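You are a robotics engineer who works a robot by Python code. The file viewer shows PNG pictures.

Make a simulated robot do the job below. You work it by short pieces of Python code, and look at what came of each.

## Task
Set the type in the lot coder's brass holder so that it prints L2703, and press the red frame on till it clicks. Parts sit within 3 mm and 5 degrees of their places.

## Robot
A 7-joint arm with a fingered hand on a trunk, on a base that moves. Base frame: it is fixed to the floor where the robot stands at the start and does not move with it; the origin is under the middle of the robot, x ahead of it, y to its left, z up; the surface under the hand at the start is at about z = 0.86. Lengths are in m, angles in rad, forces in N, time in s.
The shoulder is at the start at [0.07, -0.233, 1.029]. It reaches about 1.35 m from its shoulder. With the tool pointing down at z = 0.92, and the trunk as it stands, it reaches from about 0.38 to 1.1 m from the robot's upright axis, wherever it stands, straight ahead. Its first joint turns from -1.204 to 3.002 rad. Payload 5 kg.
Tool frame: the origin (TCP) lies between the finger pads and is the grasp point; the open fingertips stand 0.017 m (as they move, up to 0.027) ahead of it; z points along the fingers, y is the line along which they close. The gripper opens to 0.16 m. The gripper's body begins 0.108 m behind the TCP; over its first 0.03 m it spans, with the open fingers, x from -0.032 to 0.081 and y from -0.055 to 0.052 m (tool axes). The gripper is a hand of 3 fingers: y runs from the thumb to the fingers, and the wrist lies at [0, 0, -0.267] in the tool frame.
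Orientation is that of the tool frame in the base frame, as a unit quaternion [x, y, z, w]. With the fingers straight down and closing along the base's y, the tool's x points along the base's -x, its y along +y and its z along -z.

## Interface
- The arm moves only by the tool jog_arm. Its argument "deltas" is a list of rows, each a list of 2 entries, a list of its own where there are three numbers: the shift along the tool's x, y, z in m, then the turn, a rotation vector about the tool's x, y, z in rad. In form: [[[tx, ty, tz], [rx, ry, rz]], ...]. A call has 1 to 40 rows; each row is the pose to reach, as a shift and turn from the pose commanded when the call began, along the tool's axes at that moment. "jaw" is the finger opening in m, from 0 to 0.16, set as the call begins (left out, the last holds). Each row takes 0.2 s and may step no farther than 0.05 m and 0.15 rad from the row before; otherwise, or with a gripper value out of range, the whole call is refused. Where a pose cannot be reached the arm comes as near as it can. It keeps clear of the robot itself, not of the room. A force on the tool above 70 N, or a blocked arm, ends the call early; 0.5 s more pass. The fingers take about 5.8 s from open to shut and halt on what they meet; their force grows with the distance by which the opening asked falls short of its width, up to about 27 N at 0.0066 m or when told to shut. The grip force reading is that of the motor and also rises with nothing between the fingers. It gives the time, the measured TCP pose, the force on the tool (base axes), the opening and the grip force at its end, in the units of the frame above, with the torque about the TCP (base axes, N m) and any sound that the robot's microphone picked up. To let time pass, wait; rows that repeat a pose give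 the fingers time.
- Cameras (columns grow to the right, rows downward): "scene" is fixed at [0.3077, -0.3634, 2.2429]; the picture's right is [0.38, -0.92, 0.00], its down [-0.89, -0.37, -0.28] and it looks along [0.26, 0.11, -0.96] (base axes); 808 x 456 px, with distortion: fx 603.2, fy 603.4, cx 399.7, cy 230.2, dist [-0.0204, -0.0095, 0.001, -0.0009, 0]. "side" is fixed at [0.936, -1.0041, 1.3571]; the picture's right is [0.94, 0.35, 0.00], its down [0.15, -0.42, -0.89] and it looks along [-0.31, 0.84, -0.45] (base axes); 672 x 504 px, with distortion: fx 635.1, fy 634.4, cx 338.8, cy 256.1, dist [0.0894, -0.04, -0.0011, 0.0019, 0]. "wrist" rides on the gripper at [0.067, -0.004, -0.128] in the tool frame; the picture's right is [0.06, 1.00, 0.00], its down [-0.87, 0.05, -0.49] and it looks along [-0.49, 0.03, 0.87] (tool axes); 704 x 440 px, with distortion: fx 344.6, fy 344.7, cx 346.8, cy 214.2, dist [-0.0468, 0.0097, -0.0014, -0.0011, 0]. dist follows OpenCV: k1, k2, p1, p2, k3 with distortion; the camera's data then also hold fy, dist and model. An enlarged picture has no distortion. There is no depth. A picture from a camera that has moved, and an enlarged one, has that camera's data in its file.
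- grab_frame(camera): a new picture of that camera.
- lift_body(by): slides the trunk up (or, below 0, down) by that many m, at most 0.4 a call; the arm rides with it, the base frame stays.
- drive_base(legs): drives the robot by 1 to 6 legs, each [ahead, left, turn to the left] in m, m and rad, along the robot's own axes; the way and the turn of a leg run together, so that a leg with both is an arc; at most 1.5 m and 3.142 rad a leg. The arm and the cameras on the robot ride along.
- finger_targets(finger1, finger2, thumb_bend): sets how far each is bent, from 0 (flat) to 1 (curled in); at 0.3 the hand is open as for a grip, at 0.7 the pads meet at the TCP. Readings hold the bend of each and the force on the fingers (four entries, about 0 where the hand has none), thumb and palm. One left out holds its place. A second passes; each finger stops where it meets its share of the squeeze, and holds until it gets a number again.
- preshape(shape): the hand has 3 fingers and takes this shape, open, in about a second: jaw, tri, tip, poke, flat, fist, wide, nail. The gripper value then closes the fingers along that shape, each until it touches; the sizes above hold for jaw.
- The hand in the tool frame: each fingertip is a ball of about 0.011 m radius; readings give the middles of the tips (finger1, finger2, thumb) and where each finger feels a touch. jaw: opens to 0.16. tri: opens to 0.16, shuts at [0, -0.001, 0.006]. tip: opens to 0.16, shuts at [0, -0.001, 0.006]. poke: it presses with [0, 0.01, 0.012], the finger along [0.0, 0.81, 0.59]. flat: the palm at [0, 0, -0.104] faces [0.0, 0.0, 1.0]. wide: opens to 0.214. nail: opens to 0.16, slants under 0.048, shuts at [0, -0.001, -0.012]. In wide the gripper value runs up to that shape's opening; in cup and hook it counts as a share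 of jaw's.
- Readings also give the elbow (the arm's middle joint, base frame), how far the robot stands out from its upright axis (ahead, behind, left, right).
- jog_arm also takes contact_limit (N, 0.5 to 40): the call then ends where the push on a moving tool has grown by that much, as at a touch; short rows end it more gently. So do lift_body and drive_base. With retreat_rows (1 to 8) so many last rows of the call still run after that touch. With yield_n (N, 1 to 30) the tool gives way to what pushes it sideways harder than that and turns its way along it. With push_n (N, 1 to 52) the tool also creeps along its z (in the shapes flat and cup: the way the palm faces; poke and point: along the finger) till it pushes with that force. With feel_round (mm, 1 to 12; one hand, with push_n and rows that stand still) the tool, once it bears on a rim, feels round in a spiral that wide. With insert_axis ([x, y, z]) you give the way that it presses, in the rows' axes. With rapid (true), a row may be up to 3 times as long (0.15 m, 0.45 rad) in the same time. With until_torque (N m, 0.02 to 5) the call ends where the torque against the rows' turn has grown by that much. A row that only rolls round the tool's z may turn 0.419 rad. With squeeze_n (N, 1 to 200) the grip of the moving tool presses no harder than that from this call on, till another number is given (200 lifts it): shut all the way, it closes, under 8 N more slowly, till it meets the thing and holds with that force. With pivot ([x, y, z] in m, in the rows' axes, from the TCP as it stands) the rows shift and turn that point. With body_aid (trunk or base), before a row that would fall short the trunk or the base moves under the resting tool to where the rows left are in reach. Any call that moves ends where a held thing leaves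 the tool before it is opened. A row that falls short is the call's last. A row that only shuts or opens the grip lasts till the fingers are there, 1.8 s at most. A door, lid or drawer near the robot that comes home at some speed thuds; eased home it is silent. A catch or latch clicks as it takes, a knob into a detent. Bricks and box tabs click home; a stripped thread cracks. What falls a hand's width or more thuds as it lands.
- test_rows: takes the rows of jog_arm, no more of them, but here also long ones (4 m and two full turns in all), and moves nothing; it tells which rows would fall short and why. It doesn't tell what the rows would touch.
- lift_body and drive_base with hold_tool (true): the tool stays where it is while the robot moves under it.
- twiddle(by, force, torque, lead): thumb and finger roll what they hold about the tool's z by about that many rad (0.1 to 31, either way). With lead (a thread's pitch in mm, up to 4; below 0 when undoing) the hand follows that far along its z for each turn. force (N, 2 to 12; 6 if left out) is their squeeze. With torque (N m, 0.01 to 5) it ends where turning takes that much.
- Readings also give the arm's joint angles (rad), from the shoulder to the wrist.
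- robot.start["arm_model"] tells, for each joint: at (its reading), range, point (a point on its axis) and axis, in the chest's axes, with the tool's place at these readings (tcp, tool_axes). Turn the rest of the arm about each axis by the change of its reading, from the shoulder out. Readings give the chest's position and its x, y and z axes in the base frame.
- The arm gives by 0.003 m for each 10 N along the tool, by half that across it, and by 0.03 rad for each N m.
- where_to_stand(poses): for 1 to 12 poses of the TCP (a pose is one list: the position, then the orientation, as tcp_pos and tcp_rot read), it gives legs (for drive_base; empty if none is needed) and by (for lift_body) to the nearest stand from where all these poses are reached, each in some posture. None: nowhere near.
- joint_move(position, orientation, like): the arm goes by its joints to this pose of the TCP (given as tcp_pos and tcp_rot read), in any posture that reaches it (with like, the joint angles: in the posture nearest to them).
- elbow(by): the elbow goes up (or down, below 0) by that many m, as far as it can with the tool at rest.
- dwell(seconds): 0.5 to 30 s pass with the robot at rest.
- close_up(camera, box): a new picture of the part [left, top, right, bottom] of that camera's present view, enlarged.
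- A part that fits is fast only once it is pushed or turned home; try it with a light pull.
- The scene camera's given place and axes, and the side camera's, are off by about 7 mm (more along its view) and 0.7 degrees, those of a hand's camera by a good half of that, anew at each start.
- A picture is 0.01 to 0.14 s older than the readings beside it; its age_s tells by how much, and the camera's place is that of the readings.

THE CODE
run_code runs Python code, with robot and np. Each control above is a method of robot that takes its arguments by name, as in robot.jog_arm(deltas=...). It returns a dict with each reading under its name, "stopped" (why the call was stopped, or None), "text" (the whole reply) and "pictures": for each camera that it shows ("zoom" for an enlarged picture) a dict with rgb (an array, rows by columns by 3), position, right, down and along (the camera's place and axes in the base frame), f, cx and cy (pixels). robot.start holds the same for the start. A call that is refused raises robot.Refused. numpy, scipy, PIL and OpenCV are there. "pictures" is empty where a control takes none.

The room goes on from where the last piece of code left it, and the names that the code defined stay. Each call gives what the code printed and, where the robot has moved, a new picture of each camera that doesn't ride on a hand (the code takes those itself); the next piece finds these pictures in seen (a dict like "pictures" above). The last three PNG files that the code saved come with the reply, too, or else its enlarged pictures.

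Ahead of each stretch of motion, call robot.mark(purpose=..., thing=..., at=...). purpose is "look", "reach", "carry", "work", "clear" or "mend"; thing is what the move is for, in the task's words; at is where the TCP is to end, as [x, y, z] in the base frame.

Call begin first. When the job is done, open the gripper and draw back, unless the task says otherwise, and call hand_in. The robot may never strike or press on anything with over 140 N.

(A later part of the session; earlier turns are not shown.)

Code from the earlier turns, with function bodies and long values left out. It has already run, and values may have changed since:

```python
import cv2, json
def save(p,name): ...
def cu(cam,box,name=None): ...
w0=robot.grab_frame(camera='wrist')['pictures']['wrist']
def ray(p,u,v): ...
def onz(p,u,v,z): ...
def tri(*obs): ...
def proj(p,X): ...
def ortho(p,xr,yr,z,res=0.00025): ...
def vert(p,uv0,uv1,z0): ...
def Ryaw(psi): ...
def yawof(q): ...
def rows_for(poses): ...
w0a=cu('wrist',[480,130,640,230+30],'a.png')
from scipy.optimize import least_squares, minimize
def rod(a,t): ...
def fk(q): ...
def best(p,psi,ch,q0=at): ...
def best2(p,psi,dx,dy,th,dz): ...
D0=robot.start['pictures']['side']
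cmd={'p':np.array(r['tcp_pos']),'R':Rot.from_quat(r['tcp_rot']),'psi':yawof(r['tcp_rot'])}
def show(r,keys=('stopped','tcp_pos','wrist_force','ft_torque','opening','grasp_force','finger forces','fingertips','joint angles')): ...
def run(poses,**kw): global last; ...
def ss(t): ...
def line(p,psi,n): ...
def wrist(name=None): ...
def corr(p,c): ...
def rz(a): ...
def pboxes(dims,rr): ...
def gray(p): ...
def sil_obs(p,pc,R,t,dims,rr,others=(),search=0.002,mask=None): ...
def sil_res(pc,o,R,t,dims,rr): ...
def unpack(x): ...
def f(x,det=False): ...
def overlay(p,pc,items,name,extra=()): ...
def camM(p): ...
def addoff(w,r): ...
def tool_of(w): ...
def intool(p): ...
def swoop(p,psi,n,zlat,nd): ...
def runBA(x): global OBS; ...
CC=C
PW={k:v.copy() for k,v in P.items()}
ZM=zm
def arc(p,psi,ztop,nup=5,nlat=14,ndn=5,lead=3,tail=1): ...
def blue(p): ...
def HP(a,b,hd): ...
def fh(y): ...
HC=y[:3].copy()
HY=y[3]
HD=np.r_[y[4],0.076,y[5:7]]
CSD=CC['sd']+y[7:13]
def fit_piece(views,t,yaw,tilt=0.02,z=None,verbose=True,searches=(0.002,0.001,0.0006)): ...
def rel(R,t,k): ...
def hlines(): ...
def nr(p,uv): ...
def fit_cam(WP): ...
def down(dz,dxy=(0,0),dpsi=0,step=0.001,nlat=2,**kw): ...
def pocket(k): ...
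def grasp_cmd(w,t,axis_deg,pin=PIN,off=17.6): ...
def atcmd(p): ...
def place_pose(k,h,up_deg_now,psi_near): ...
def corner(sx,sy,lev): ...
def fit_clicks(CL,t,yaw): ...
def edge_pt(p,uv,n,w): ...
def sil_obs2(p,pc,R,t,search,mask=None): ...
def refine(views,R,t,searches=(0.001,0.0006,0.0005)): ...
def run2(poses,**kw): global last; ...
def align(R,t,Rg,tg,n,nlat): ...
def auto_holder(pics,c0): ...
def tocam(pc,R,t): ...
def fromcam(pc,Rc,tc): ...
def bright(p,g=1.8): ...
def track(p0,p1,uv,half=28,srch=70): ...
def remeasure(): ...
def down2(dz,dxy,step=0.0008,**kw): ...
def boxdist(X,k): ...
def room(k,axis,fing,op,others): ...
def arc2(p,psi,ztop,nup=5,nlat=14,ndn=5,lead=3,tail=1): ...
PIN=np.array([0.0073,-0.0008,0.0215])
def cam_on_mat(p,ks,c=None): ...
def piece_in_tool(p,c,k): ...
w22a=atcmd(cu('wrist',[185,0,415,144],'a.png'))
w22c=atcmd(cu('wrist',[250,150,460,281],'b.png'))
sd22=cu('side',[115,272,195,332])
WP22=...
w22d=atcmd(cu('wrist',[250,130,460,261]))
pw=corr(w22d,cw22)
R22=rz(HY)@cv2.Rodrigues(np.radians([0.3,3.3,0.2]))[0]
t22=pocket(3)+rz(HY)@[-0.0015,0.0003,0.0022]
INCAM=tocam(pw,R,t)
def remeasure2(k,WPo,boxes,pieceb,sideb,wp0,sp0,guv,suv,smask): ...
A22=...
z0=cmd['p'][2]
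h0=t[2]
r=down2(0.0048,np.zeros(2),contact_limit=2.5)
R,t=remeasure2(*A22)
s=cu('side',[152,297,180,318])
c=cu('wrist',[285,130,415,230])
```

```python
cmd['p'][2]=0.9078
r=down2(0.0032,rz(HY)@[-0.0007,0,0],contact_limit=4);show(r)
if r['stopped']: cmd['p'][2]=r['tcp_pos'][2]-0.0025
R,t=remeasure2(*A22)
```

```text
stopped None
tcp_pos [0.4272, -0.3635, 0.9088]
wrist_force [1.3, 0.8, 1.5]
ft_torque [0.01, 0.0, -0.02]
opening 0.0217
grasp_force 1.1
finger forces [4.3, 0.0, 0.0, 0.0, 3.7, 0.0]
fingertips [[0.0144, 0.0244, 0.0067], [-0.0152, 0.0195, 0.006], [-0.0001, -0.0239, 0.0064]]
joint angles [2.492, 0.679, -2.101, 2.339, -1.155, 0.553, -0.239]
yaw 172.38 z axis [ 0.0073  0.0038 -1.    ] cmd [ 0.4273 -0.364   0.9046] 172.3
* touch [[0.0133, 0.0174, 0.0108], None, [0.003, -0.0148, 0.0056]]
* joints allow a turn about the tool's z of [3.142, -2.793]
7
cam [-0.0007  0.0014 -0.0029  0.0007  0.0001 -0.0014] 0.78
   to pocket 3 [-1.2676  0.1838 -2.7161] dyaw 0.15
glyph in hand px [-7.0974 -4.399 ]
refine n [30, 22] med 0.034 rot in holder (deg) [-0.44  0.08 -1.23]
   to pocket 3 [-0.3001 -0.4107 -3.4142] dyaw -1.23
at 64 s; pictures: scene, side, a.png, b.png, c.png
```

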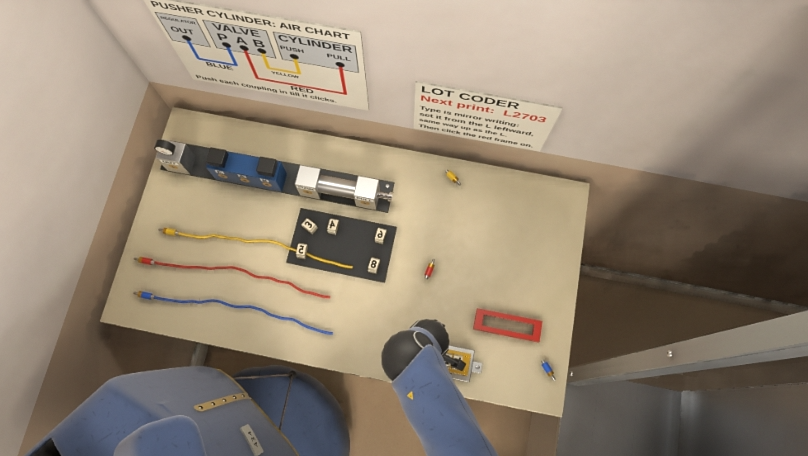

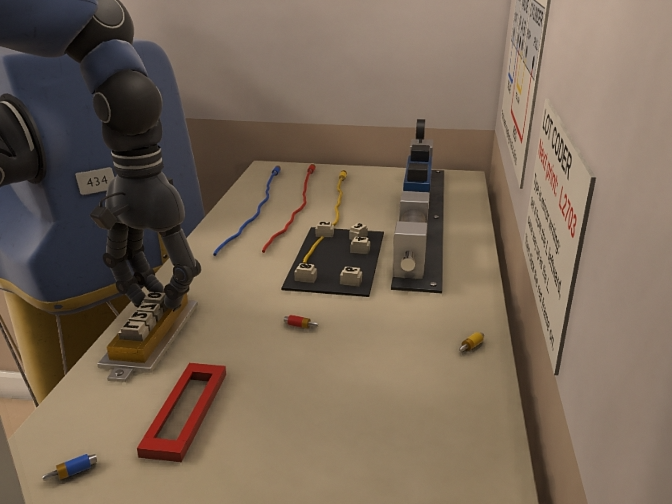

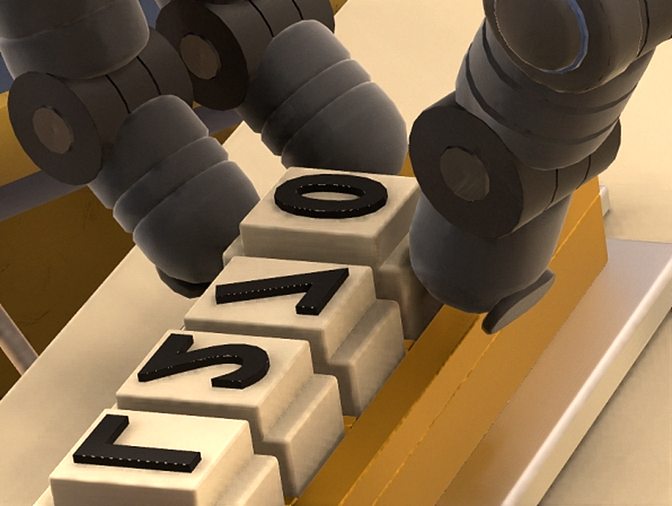

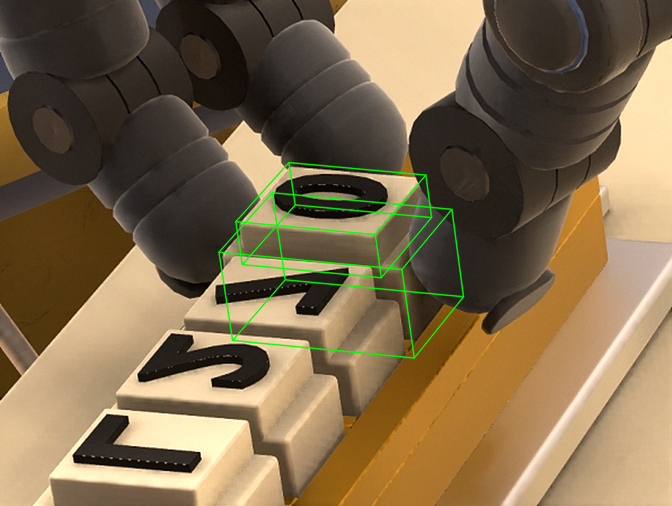

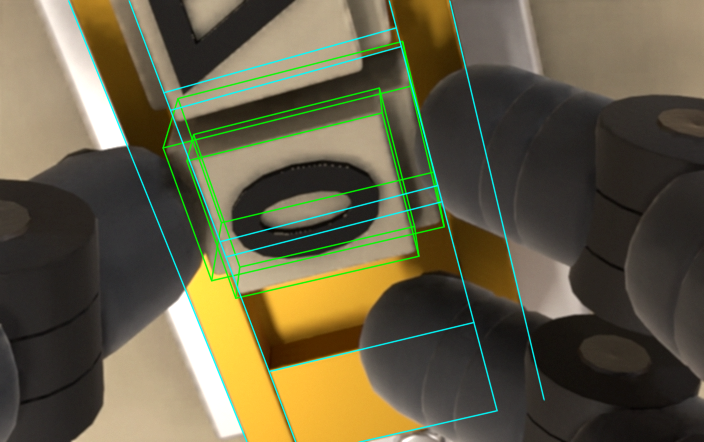

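```python
robot.mark(purpose='clear',thing='type 0',at=cmd['p'].tolist())
r=run2([(cmd['p']+[0,0,0.0006],cmd['R'])],jaw=0.04);show(r)
s=cu('side',[115,272,195,332]);overlay(bright(s),corr(s,CSD),[(rz(HY),pocket(3)-[0,0,0.0067])],'a.png')
pa=corr(w0a,CC['w']);sc7=cu('scene',[255,150,415,240],'b.png')
X,e=tri((corr(w0,CC['w']),449,178),(corr(D0,CC['sd']),425,235));print(X,e)
BL=np.array([onz(pa,*uv,X[2]) for uv in [(306,21),(447,2),(608,73),(440,95)]]);print(BL)
Rr=Ryaw(58.9);o=np.r_[PW['3'][:2],ZM]-Rr.apply(PIN)
for sx in (0.015,-0.015):
    for q in ([sx,0.031,0.006],[sx,0.05,-0.015],[sx,0.066,-0.053]):
        Y=o+Rr.apply(q);print(Y,-cv2.pointPolygonTest((BL[:,:2]*1e3).astype(np.float32),tuple(map(float,Y[:2]*1e3)),True))
```

```text
stopped None
tcp_pos [0.4269, -0.363, 0.9085]
wrist_force [-0.1, -0.4, 0.2]
ft_torque [-0.04, 0.01, 0.01]
opening 0.0411
grasp_force 0.1
finger forces [0.0, 0.0, 0.0, 0.0, 0.0, 0.1]
fingertips [[0.0149, 0.0305, 0.006], [-0.0149, 0.0307, 0.006], [0.0007, -0.0316, 0.0052]]
joint angles [2.492, 0.679, -2.101, 2.34, -1.155, 0.553, -0.237]
yaw 172.38 z axis [ 0.0073  0.0038 -1.    ] cmd [ 0.4273 -0.364   0.9052] 172.3
* joints allow a turn about the tool's z of [3.142, -2.793]
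[ 0.7308 -0.1103  0.9301] [0.0201, 0.0201]
[[ 0.6574 -0.0279  0.9301]
 [ 0.6492  0.0132  0.9301]
 [ 0.6683  0.0735  0.9301]
 [ 0.6785  0.0233  0.9301]]
[0.6099 0.0331 0.8815] 43.48202660404838
[0.6197 0.0494 0.9025] 39.040610410427284
[0.6279 0.0631 0.9405] 35.300488589236416
[0.6355 0.0176 0.8815] 14.313146768952132
[0.6454 0.0339 0.9025] 9.87178962361348
[0.6536 0.0476 0.9405] 6.131609618350495
at 65 s; pictures: scene, side, a.png, b.png
```

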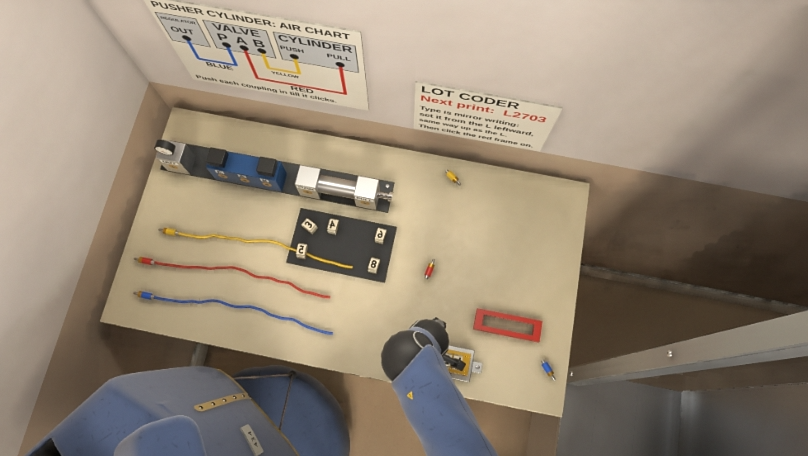

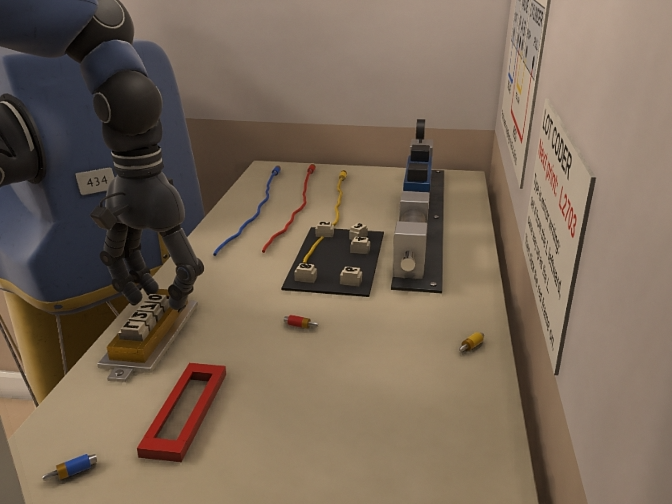

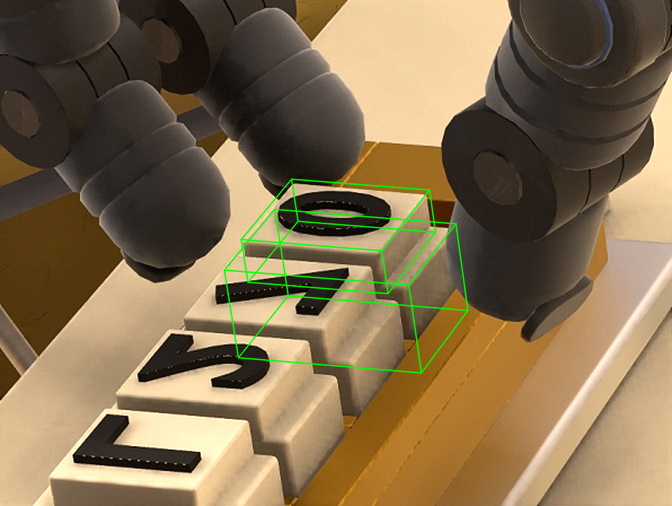

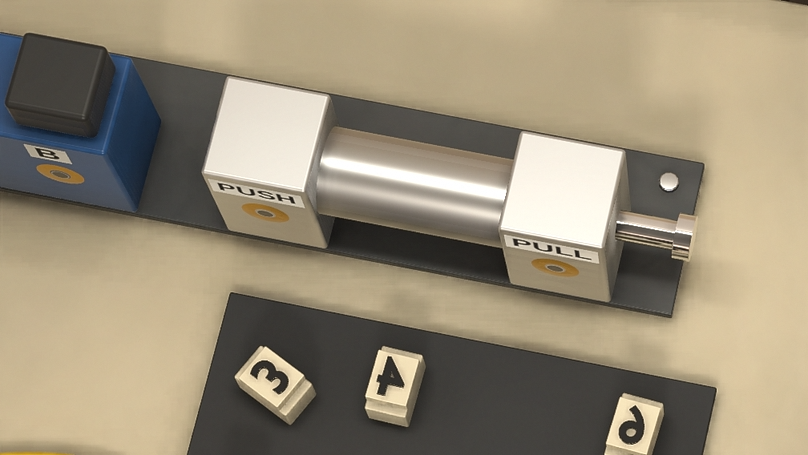

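```python
c7=corr(sc7,CC['sc'])
X1=tri((pa,608,73),(c7,203,171));X2=tri((pa,440,95),(c7,304,191));print(X1,X2)
BL=np.array([onz(c7,*uv,X1[0][2]) for uv in [(203,171),(304,191),(331,96),(229,76)]]);print(BL,onz(c7,138,210,0.868),onz(c7,228,229,0.868))
for psi,pin in ((58.9,PIN),(93.1,PIN*[-1,1,1])):
    Rr=Ryaw(psi);o=np.r_[PW['3'][:2],ZM]-Rr.apply(pin)
    for q in ([-0.015,0.031,0.006],[-0.015,0.05,-0.015],[-0.015,0.066,-0.053]):
        Y=o+Rr.apply(q);print(psi,Y,-cv2.pointPolygonTest((BL[:,:2]*1e3).astype(np.float32),tuple(map(float,Y[:2]*1e3)),True))
R,t=fit_piece([(sc7,c7,None)],np.r_[PW['3'][:2],ZM],PW['3'][2],tilt=0.001,z=ZM)
o=ortho(c7,(0.575,0.625),(-0.023,0.027),ZM+0.0238,0.000125)
M=cv2.getRotationMatrix2D((200,200),104,1);o=cv2.warpAffine(o,M,(400,400));save(np.hstack([o,o[:,::-1]]),'c.png')
```

```text
(array([0.6642, 0.0585, 0.9465]), [0.0007, 0.0007]) (array([0.6743, 0.0118, 0.9449]), [0.0005, 0.0005])
[[0.6649 0.0585 0.9465]
 [0.6744 0.0114 0.9465]
 [0.7219 0.0201 0.9465]
 [0.7122 0.0681 0.9465]] [0.6556 0.1038 0.868 ] [0.6641 0.0591 0.868 ]
58.9 [0.6355 0.0176 0.8815] 36.856429724098106
58.9 [0.6454 0.0339 0.9025] 24.010268585665177
58.9 [0.6536 0.0476 0.9405] 13.192358168267429
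93.1 [0.606  0.0341 0.8815] 62.55594351565395
93.1 [0.605  0.053  0.9025] 60.15162099207167
93.1 [0.6041 0.069  0.9405] 61.66306506176799
fit n [45] med 0.007 t [0.6001 0.002  0.866 ] tilt [-0.    0.49] yaw -104.11
at 65 s; pictures: c.png
```

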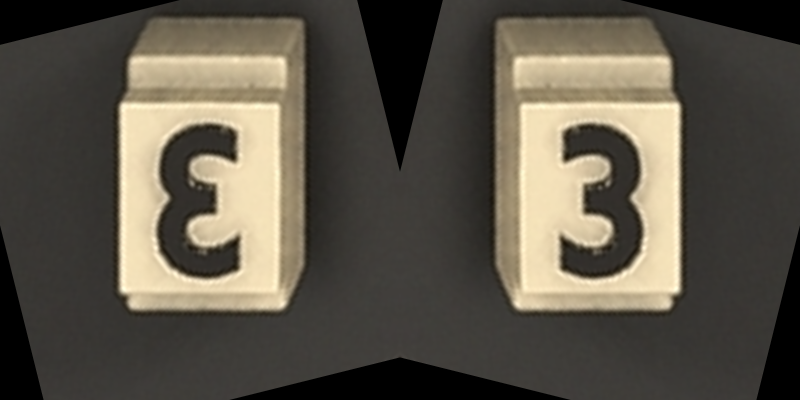

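```python
print(room('3',76,2,0.041,['5','4']))
PIN2=np.array([-0.0077,0.001,0.0218])
tg=np.r_[PW['3'][:2],ZM]-Ryaw(93.2).apply(PIN2)
robot.mark(purpose='reach',thing='type 3',at=tg.tolist())
r=run2(arc2([tg[0],tg[1]-0.0014,0.918],93.2,0.95,nup=5,nlat=17,lead=3),squeeze_n=8);show(r)
w23=atcmd(cu('wrist',[150,0,502,220],'a.png'));c23=cam_on_mat(w23,['3','5']);Rt,tt=piece_in_tool(w23,c23,'3');print(tt)
overlay(w23,corr(w23,CC['w']+c23),[(rz(PW[k][2]),np.r_[PW[k][:2],ZM]) for k in '354'],'a.png')
```

```text
{'f1': (26.1, '5'), 'f2': (51.3, '5'), 'th': (4.4, '4')}
stopped None
tcp_pos [0.5908, -0.0006, 0.9196]
wrist_force [-0.2, -0.3, -0.7]
ft_torque [-0.03, -0.01, -0.01]
opening 0.0408
grasp_force 0.0
finger forces [0.0, 0.0, 0.0, 0.0, 0.0, 0.0]
fingertips [[0.0155, 0.031, 0.0077], [-0.0156, 0.0307, 0.006], [0.0007, -0.0316, 0.0052]]
joint angles [2.279, 0.003, -1.78, 1.873, -1.147, 0.611, 1.48]
yaw 93.09 z axis [-0.0019 -0.0041 -1.    ] cmd [ 0.5924 -0.0009  0.918 ] 93.2
* joints allow a turn about the tool's z of [1.571, -4.712]
mat fit {'3': 49, '5': 58} 0.032 [ 0.0035 -0.0003 -0.0036 -0.0035 -0.0055 -0.0004]
[-0.0093  0.0001  0.0553]
at 69 s; pictures: scene, side, a.png
```

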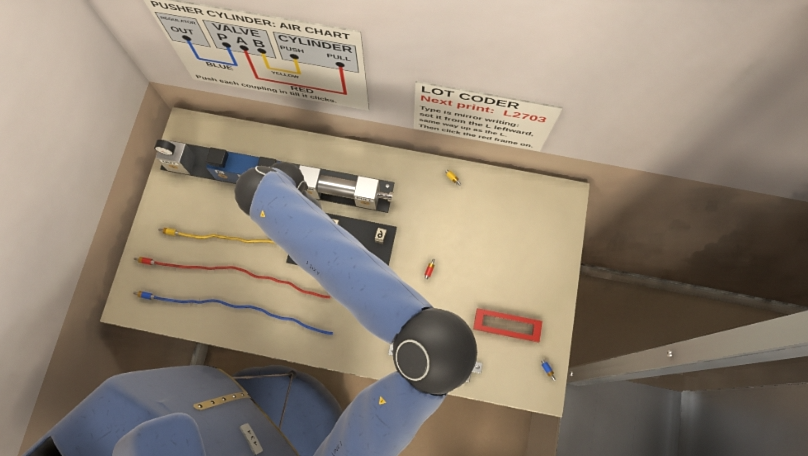

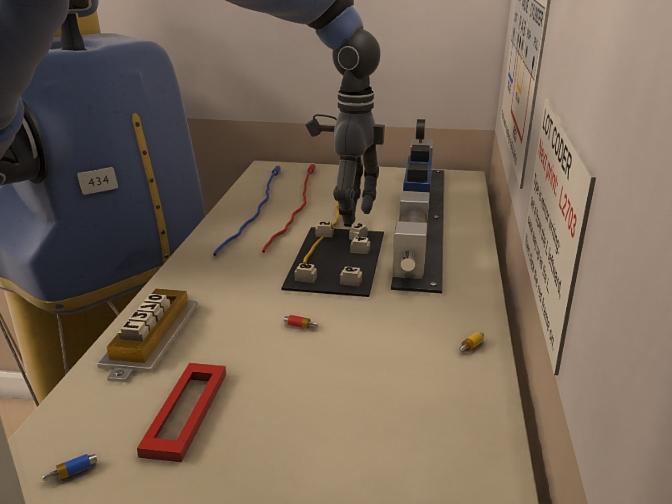

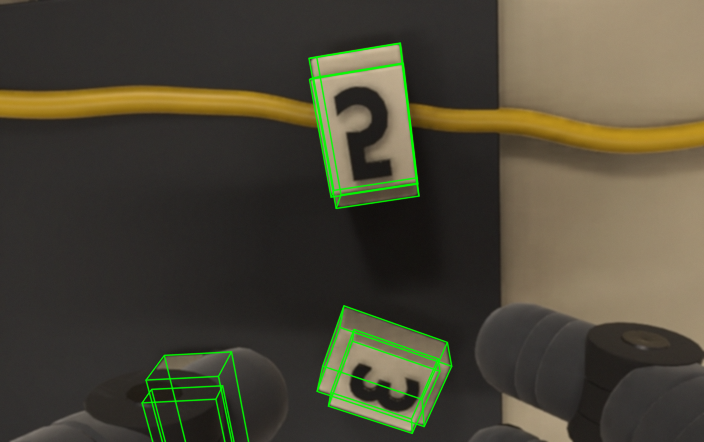

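```python
r=run(line(cmd['p']+cmd['R'].apply(tt-PIN2-[0,0,0.001]),cmd['psi'],7));show(r)
w24=atcmd(cu('wrist',[150,40,502,260],'a.png'));c24=cam_on_mat(w24,['3','5'],c23);Rt,tt=piece_in_tool(w24,c24,'3');print(tt)
e=tt-PIN2
if np.abs(e[:2]).max()<0.002 and -0.0015<e[2]<0.001:
    r=robot.finger_targets(finger2=0.7,thumb_bend=0.7,finger1=0.54);show(r);print(r['bend'])
    w25=atcmd(cu('wrist',[245,140,457,273],'b.png'));cu('side',[300,180,412,264],'c.png')
    t0=cmd['p']+cmd['R'].apply(tt);R,t=fit_piece([(w25,corr(w25,CC['w']),None)],t0,PW['3'][2],tilt=0.03,z=t0[2],searches=(0.003,0.0015,0.0006))
    TIN=cmd['R'].inv().apply(t-cmd['p']);print(TIN)
```

```text
stopped None
tcp_pos [0.5943, -0.0005, 0.8879]
wrist_force [0.4, -0.6, 0.3]
ft_torque [-0.01, -0.02, -0.01]
opening 0.0408
grasp_force 0.0
finger forces [0.1, 0.1, 0.1, 0.0, 0.1, 0.1]
fingertips [[0.0155, 0.031, 0.0077], [-0.0156, 0.0307, 0.006], [0.0007, -0.0316, 0.0052]]
joint angles [2.246, -0.005, -1.806, 1.887, -1.122, 0.565, 1.494]
yaw 93.21 z axis [-0.0019 -0.0021 -1.    ] cmd [ 0.5941 -0.0017  0.8855] 93.2
* joints allow a turn about the tool's z of [1.571, -4.712]
mat fit {'3': 49, '5': 44} 0.043 [ 0.004   0.0015 -0.0034 -0.0019 -0.0026 -0.0008]
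[-0.0064 -0.0003  0.0233]
at 71 s; pictures: scene, side, a.png
```

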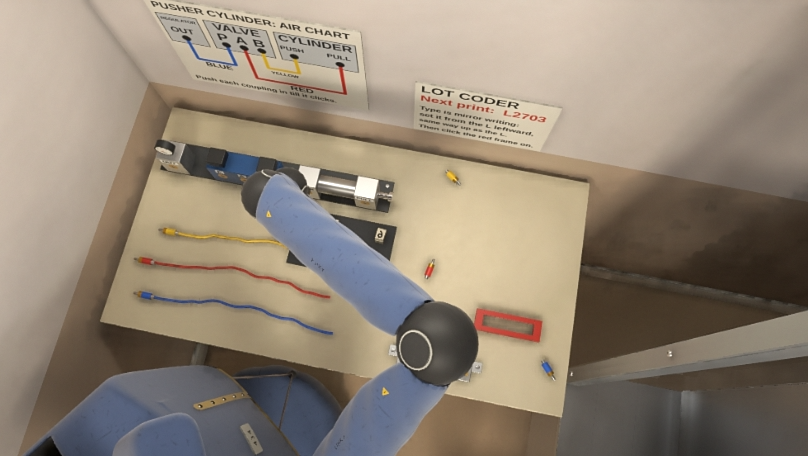

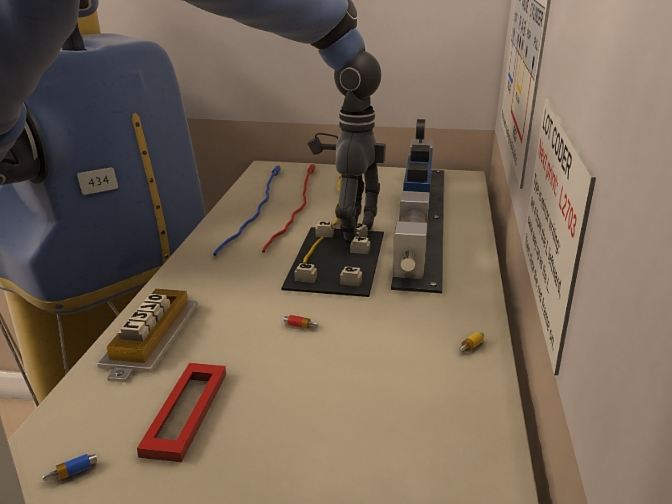

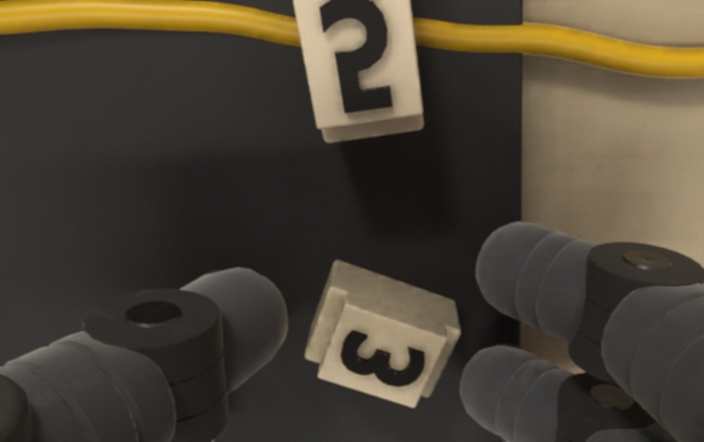

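```python
r=run([(cmd['p']+cmd['R'].apply([0.0012,-0.0007,0.0015]),cmd['psi'])])
w24=atcmd(cu('wrist',[150,40,502,260]));c24=cam_on_mat(w24,['3','5'],c24);Rt,tt=piece_in_tool(w24,c24,'3');print(tt)
r=robot.finger_targets(finger2=0.7,thumb_bend=0.7,finger1=0.54);show(r);print(r['bend'])
w25=atcmd(cu('wrist',[245,140,457,273],'b.png'));cu('side',[300,180,412,264],'c.png')
t0=cmd['p']+cmd['R'].apply(tt+[0,0.001,0]);R,t=fit_piece([(w25,corr(w25,CC['w']),None)],t0,PW['3'][2],tilt=0.03,z=t0[2],searches=(0.003,0.0015,0.0006))
TIN=cmd['R'].inv().apply(t-cmd['p']);print(TIN)
```

```text
mat fit {'3': 49, '5': 46} 0.057 [ 0.0037  0.0015 -0.0029 -0.0028 -0.0029 -0.0009]
[-0.0072  0.0007  0.0215]
stopped None
tcp_pos [0.5923, -0.0009, 0.8869]
wrist_force [0.0, -0.8, 1.5]
ft_torque [0.01, 0.01, -0.05]
opening 0.0515
grasp_force 3.5
finger forces [0.0, 3.0, 0.0, 0.0, 3.9, 0.1]
fingertips [[0.0152, 0.0419, 0.006], [-0.0142, 0.0265, 0.0096], [-0.0002, -0.023, 0.0073]]
joint angles [2.244, -0.005, -1.806, 1.89, -1.122, 0.562, 1.497]
yaw 93.21 z axis [-0.0019 -0.0021 -1.    ] cmd [ 0.5929 -0.0025  0.884 ] 93.2
* mean force [0.27, -0.41, 0.31]
* touch [None, [-0.0124, 0.0169, 0.0092], [-0.0025, -0.0128, 0.0069]]
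[0.54, 0.62, 0.67]
fit n [44] med 0.018 t [ 0.5998 -0.0018  0.8626] tilt [-1.04  2.51] yaw -106.02
[-0.0069  0.0003  0.0214]
at 73 s; pictures: scene, side, b.png, c.png
```

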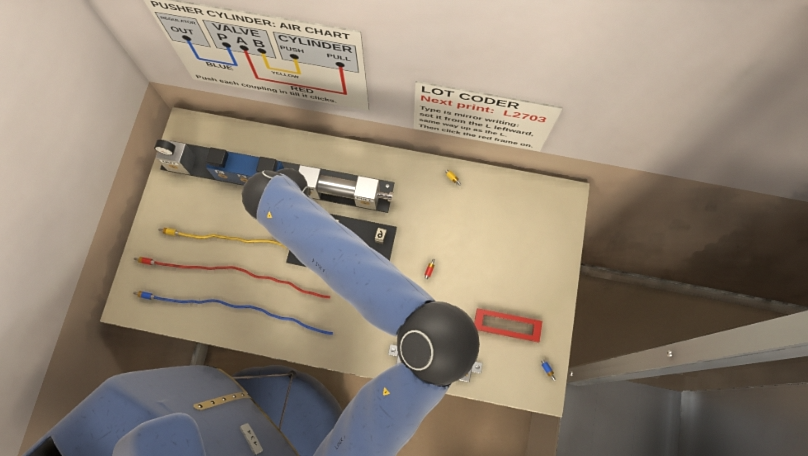

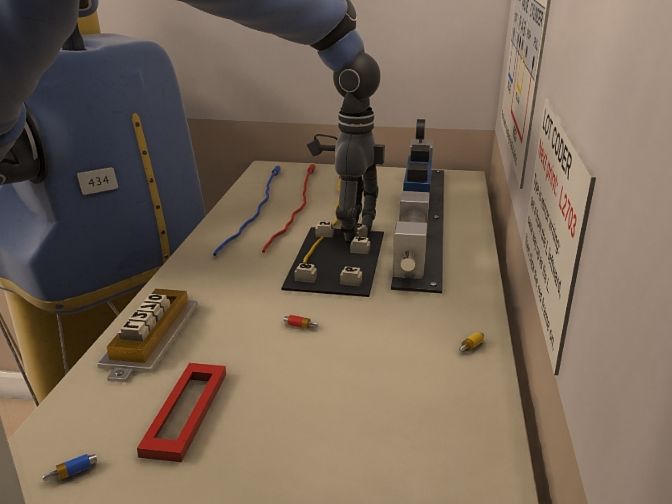

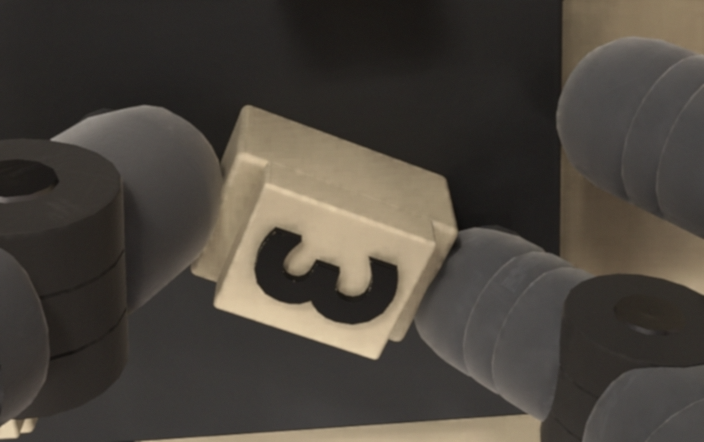

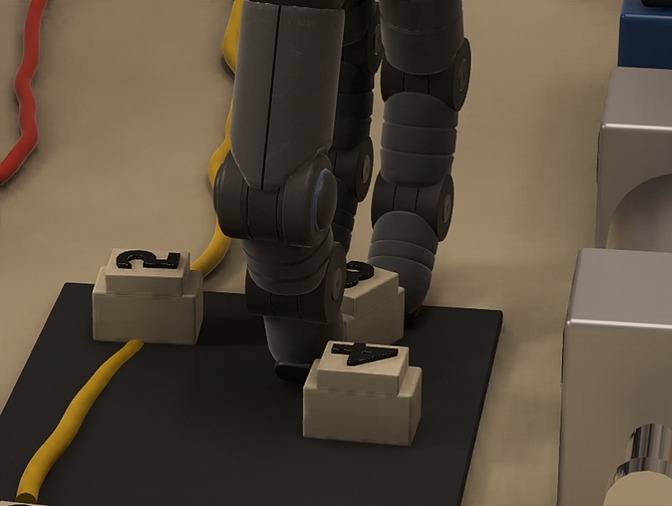

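```python
TIN=TIN+[0,0.002,0];ERRH=np.array([0.0003,0.0003,0.001])
p,a=place_pose(4,0.021,np.degrees(np.arctan2(R[1,0],R[0,0])),210);print(p,a)
robot.mark(purpose='carry',thing='type 3',at=(p-[0,0,0.024]).tolist())
r=run(arc(p,a,0.938,nup=6,nlat=22,ndn=4,lead=4,tail=0));show(r)
w26a=atcmd(cu('wrist',[270,0,500,144],'a.png'));w26c=atcmd(cu('wrist',[250,135,460,266],'b.png'));sd26=cu('side',[118,252,198,312]);save(bright(sd26),'c.png')
```

```text
[ 0.4281 -0.3532  0.9303] 211.10003367683845
stopped None
tcp_pos [0.4275, -0.3516, 0.934]
wrist_force [0.0, 0.4, -0.3]
ft_torque [0.0, -0.01, -0.05]
opening 0.0482
grasp_force 5.7
finger forces [0.0, 5.9, 0.1, 0.1, 6.0, 0.1]
fingertips [[0.015, 0.0436, 0.0072], [-0.0154, 0.0298, 0.0109], [-0.0001, -0.0191, 0.0063]]
joint angles [2.567, 0.639, -2.136, 2.323, -1.114, 0.616, -0.902]
yaw 211.02 z axis [ 0.0008 -0.0027 -1.    ] cmd [ 0.4281 -0.3532  0.9303] 211.1
* touch [None, [-0.0117, 0.0209, 0.0096], [-0.0031, -0.0104, 0.0067]]
* joints allow a turn about the tool's z of [3.84, -2.094]
at 78 s; pictures: scene, side, a.png, b.png, c.png
```

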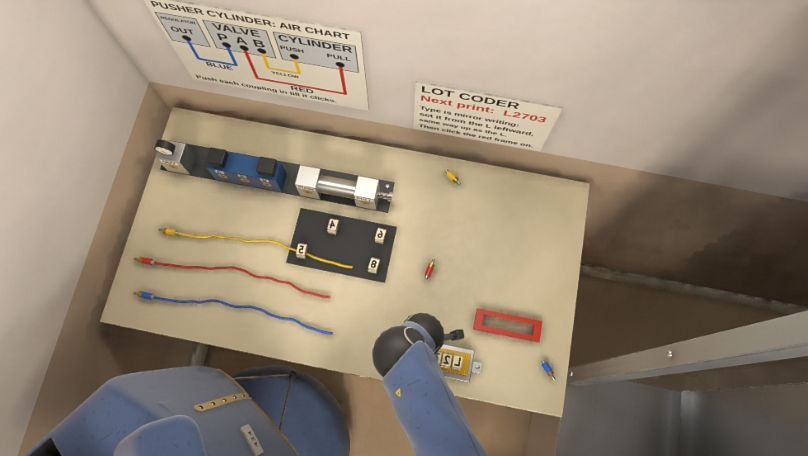

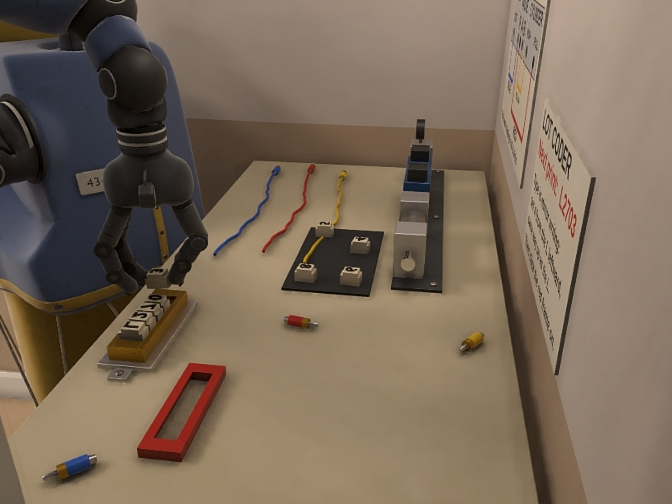

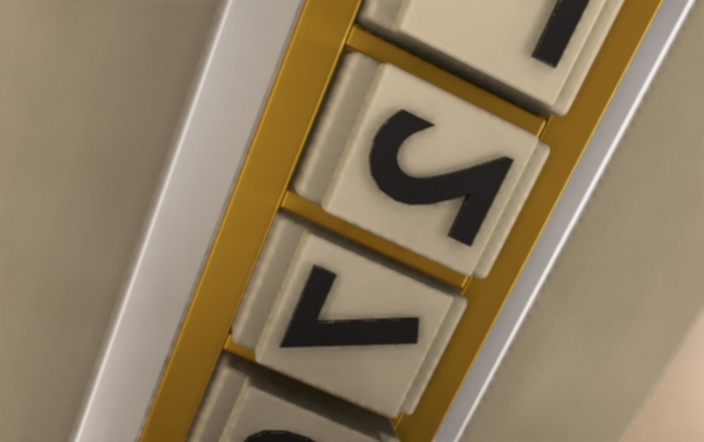

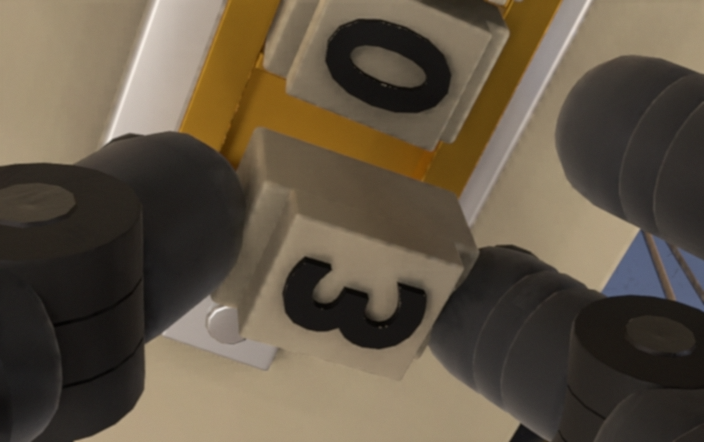

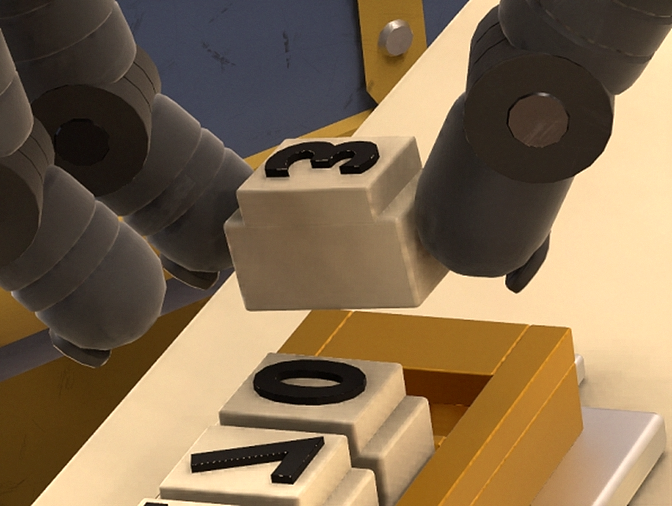

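```python
WP26=[(w26a,uv,ab) for uv,ab in [((355,25),(16.5,-37.25)),((347,45),(16.5,-34.75)),((549,119),(-16.5,-37.25)),((539,138),(-16.5,-34.75)),((287,191),(16.5,-13.25)),((280,207),(16.5,-10.75)),((470,277),(-16.5,-13.25)),((463,292),(-16.5,-10.75)),((229,334),(16.5,10.75)),((223,348),(16.5,13.25))]]+[(w26c,uv,ab) for uv,ab in [((261,54),(16.5,34.75)),((256,66),(16.5,37.25))]]
cw26=fit_cam(WP26);pw=corr(w26c,cw26);ps=corr(sd26,CSD)
CL=[(ps,(247,310),(-1,-1,0)),(ps,(419,306),(1,-1,0)),(ps,(236,192),(-1,-1,2)),(ps,(367,189),(1,-1,2)),(ps,(284,139),(-1,1,2)),(ps,(414,137),(1,1,2)),(ps,(224,225),(-1,-1,1)),(pw,(298,212),(1,-1,2)),(pw,(465,267),(-1,-1,2)),(pw,(401,380),(-1,1,2)),(pw,(241,334),(1,1,2)),(pw,(456,194),(-1,-1,0)),(pw,(256,126),(1,-1,0))]
R,t=fit_clicks(CL,pocket(4)+[0,0,0.022],HY);rel(R,t,4)
R,t=refine([(w26c,pw,None),(sd26,ps,lambda uv:uv[0]>412 and 170<uv[1]<275)],R,t);rel(R,t,4)
overlay(bright(w26c,1.3),pw,[(R,t)],'a.png',hlines());overlay(bright(sd26),ps,[(R,t)],'b.png',hlines());overlay(w26a,corr(w26a,cw26),[],'c.png',hlines())
INCAM=tocam(pw,R,t)
```

```text
cam [-0.0006 -0.     -0.0038 -0.0007 -0.0013 -0.0003] 1.19
clicks rms 0.91 tilt [ 1.48 -6.21] yaw 11.32
   to pocket 4 [-0.2321 -2.1799 23.8247] dyaw -0.6
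refine n [44, 53] med 0.057 rot in holder (deg) [-2.65 -6.79 -0.8 ]
   to pocket 4 [-0.3297 -2.4282 23.4214] dyaw -0.65
at 78 s; pictures: a.png, b.png, c.png
```

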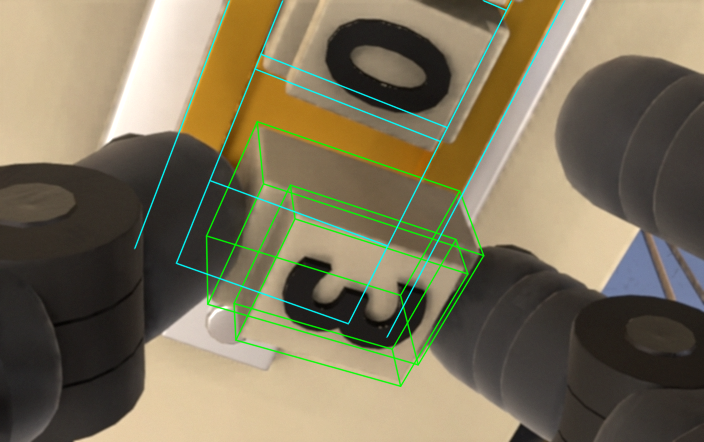

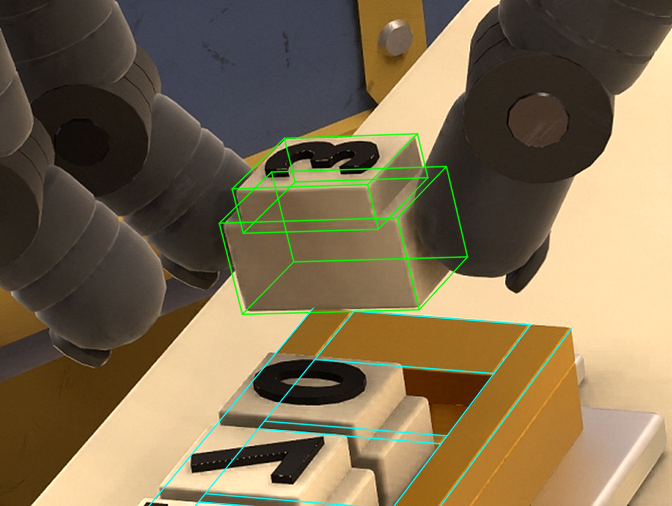

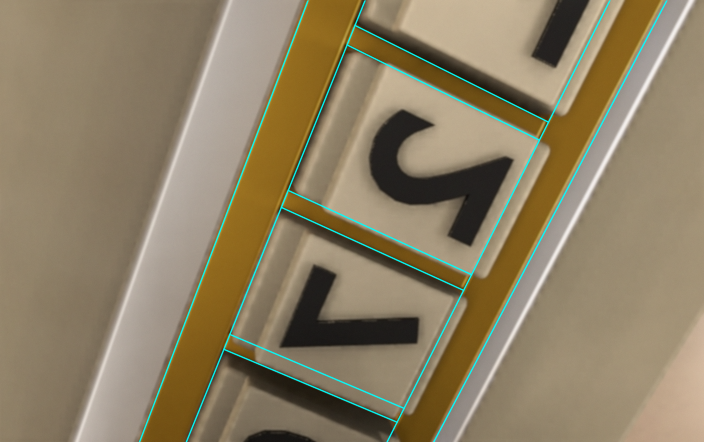

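```python
r=run2(align(R,t,rz(HY),pocket(4)+[-0.0005,0,0.0028],7,5));show(r)
w27a=atcmd(cu('wrist',[270,0,500,144],'a.png'));w27c=atcmd(cu('wrist',[250,135,460,266],'b.png'));sd27=cu('side',[122,268,202,328]);save(bright(sd27),'c.png')
print(track(w26c,w27c,(355,300),60,30))
```

```text
stopped None
tcp_pos [0.4292, -0.3498, 0.9111]
wrist_force [-1.0, -0.3, 0.6]
ft_torque [-0.01, 0.0, 0.0]
opening 0.0482
grasp_force 5.5
finger forces [0.0, 5.9, 0.0, 0.0, 5.9, 0.0]
fingertips [[0.015, 0.0436, 0.0072], [-0.0154, 0.0298, 0.0109], [-0.0001, -0.0191, 0.0063]]
joint angles [2.512, 0.593, -2.169, 2.271, -1.114, 0.684, -0.951]
yaw 212.05 z axis [-0.1208  0.0169 -0.9925] cmd [ 0.4296 -0.351   0.9088] 212.13
* touch [None, [-0.0119, 0.0208, 0.0093], [-0.0021, -0.01, 0.0073]]
* joints allow a turn about the tool's z of [3.84, -2.094]
(array([354.9523, 299.9235], dtype=float32), 0.9972647428512573)
at 80 s; pictures: scene, side, a.png, b.png, c.png
```

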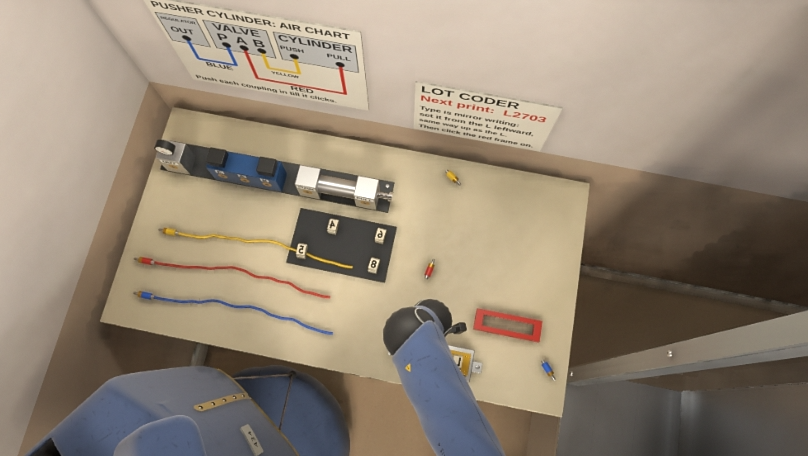

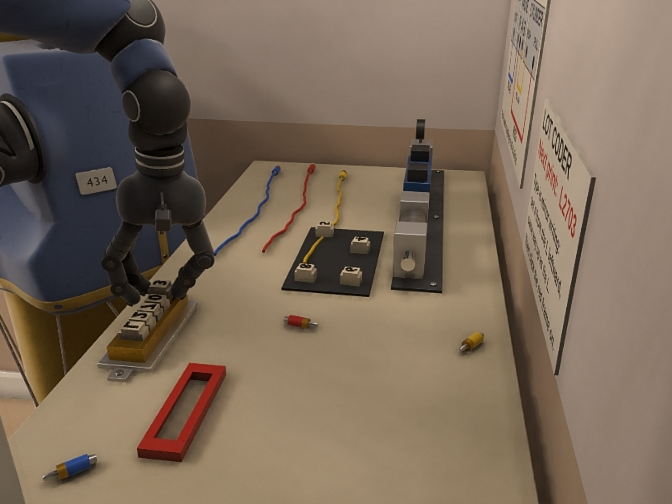

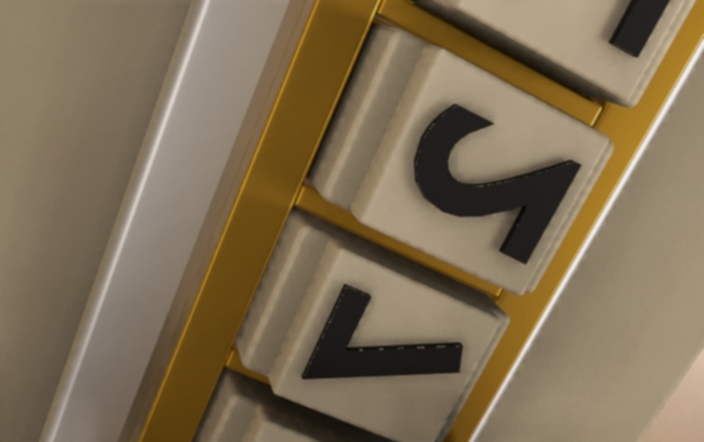

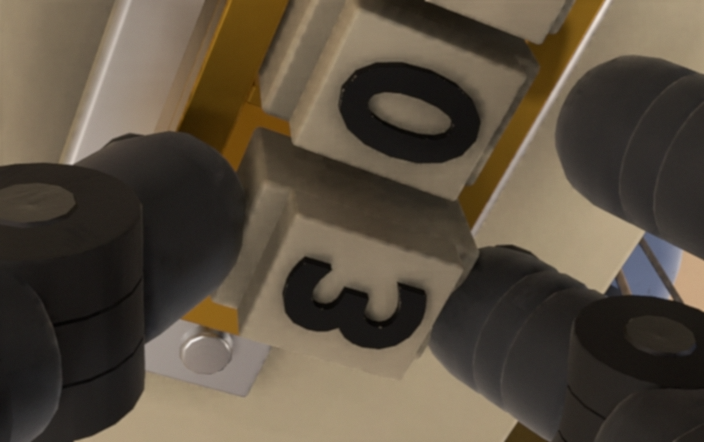

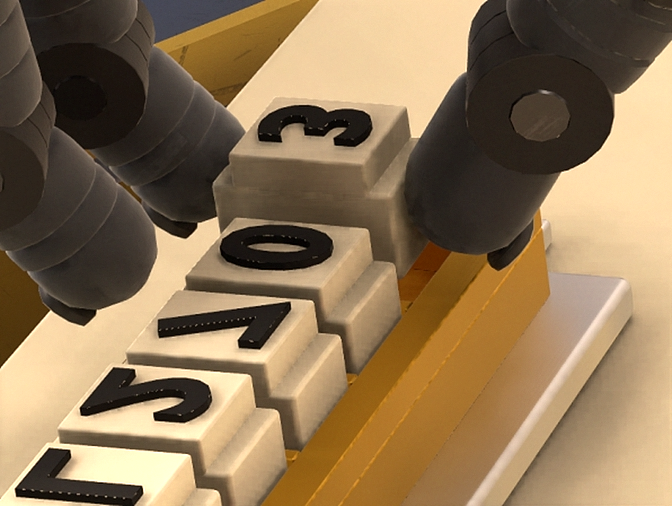

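```python
WP27=[(w27a,uv,ab) for uv,ab in [((379,13),(16.5,-34.75)),((605,104),(-16.5,-37.25)),((594,125),(-16.5,-34.75)),((303,185),(16.5,-13.25)),((294,205),(16.5,-10.75)),((232,349),(16.5,10.75)),((224,366),(16.5,13.25))]]+[(w27c,uv,ab) for uv,ab in [((247,101),(16.5,37.25))]]
LN=[(w27c,(180,317),((24,76),(-24,76))),(w27c,(237,334),((24,76),(-24,76)))]
def fit_cam2(WP,LN):
    def g(c):
        res=[proj(corr(p,CC['w']+c),rz(HY)@HP(*ab,HD)+HC)[0]-uv for p,uv,ab in WP]+[c/np.r_[[.003]*3,[.003]*3]]
        for p,uv,l in LN:
            a,b=proj(corr(p,CC['w']+c),[rz(HY)@HP(*ab,HD)+HC for ab in l]);d=(b-a)/np.linalg.norm(b-a);e=np.array(uv)-a;res.append([d[0]*e[1]-d[1]*e[0]])
        return np.concatenate(res)
    s=least_squares(g,np.zeros(6),x_scale=0.001,loss='soft_l1');print('cam',s.x,s.fun.round(1));return CC['w']+s.x
cw27=fit_cam2(WP27,LN);pw=corr(w27c,cw27);ps=corr(sd27,CSD)
R,t=fromcam(pw,*INCAM);rel(R,t,4);print(np.degrees(cv2.Rodrigues(rz(HY).T@R)[0].ravel()))
CL=[(ps,(403,279),(1,-1,0)),(ps,(229,152),(-1,-1,2)),(ps,(361,162),(1,-1,2)),(ps,(277,97),(-1,1,2)),(ps,(406,107),(1,1,2)),(ps,(213,183),(-1,-1,1)),(pw,(298,212),(1,-1,2)),(pw,(465,267),(-1,-1,2)),(pw,(401,380),(-1,1,2)),(pw,(241,334),(1,1,2)),(pw,(456,194),(-1,-1,0)),(pw,(256,126),(1,-1,0))]
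R_,t_=fit_clicks(CL,t,HY);rel(R_,t_,4)
m27=lambda uv:(uv[0]>402 and 135<uv[1]<245) or (uv[0]<400 and uv[1]>215)
R,t=refine([(w26c,pw,None),(sd27,ps,m27)],R,t);rel(R,t,4)
overlay(bright(w27c,1.3),pw,[(R,t)],'a.png',hlines());overlay(bright(sd27),ps,[(R,t)],'b.png',hlines());overlay(w27a,corr(w27a,cw27),[],'c.png',hlines())
```

```text
cam [ 0.0004  0.0003 -0.0028 -0.0014 -0.0024  0.0015] [-0.9 -1.9 -0.1  1.3 -0.7  1.1  0.5 -1.   1.  -1.3  0.2  0.2  1.  -0.
 -0.9  1.9  0.1  0.1 -0.9 -0.5 -0.8  0.5 -0.4  0.6]
   to pocket 4 [-1.6438  0.6146  2.2553] dyaw -0.12
[ 0.0216  0.0161 -0.1233]
clicks rms 1.16 tilt [2.58 0.48] yaw 11.45
   to pocket 4 [-1.0876  0.0916  3.7131] dyaw -0.46
refine n [39, 19] med 0.04 rot in holder (deg) [-1.04 -1.28 -0.86]
   to pocket 4 [-2.0607  0.9411  1.3848] dyaw -0.85
at 80 s; pictures: a.png, b.png, c.png
```

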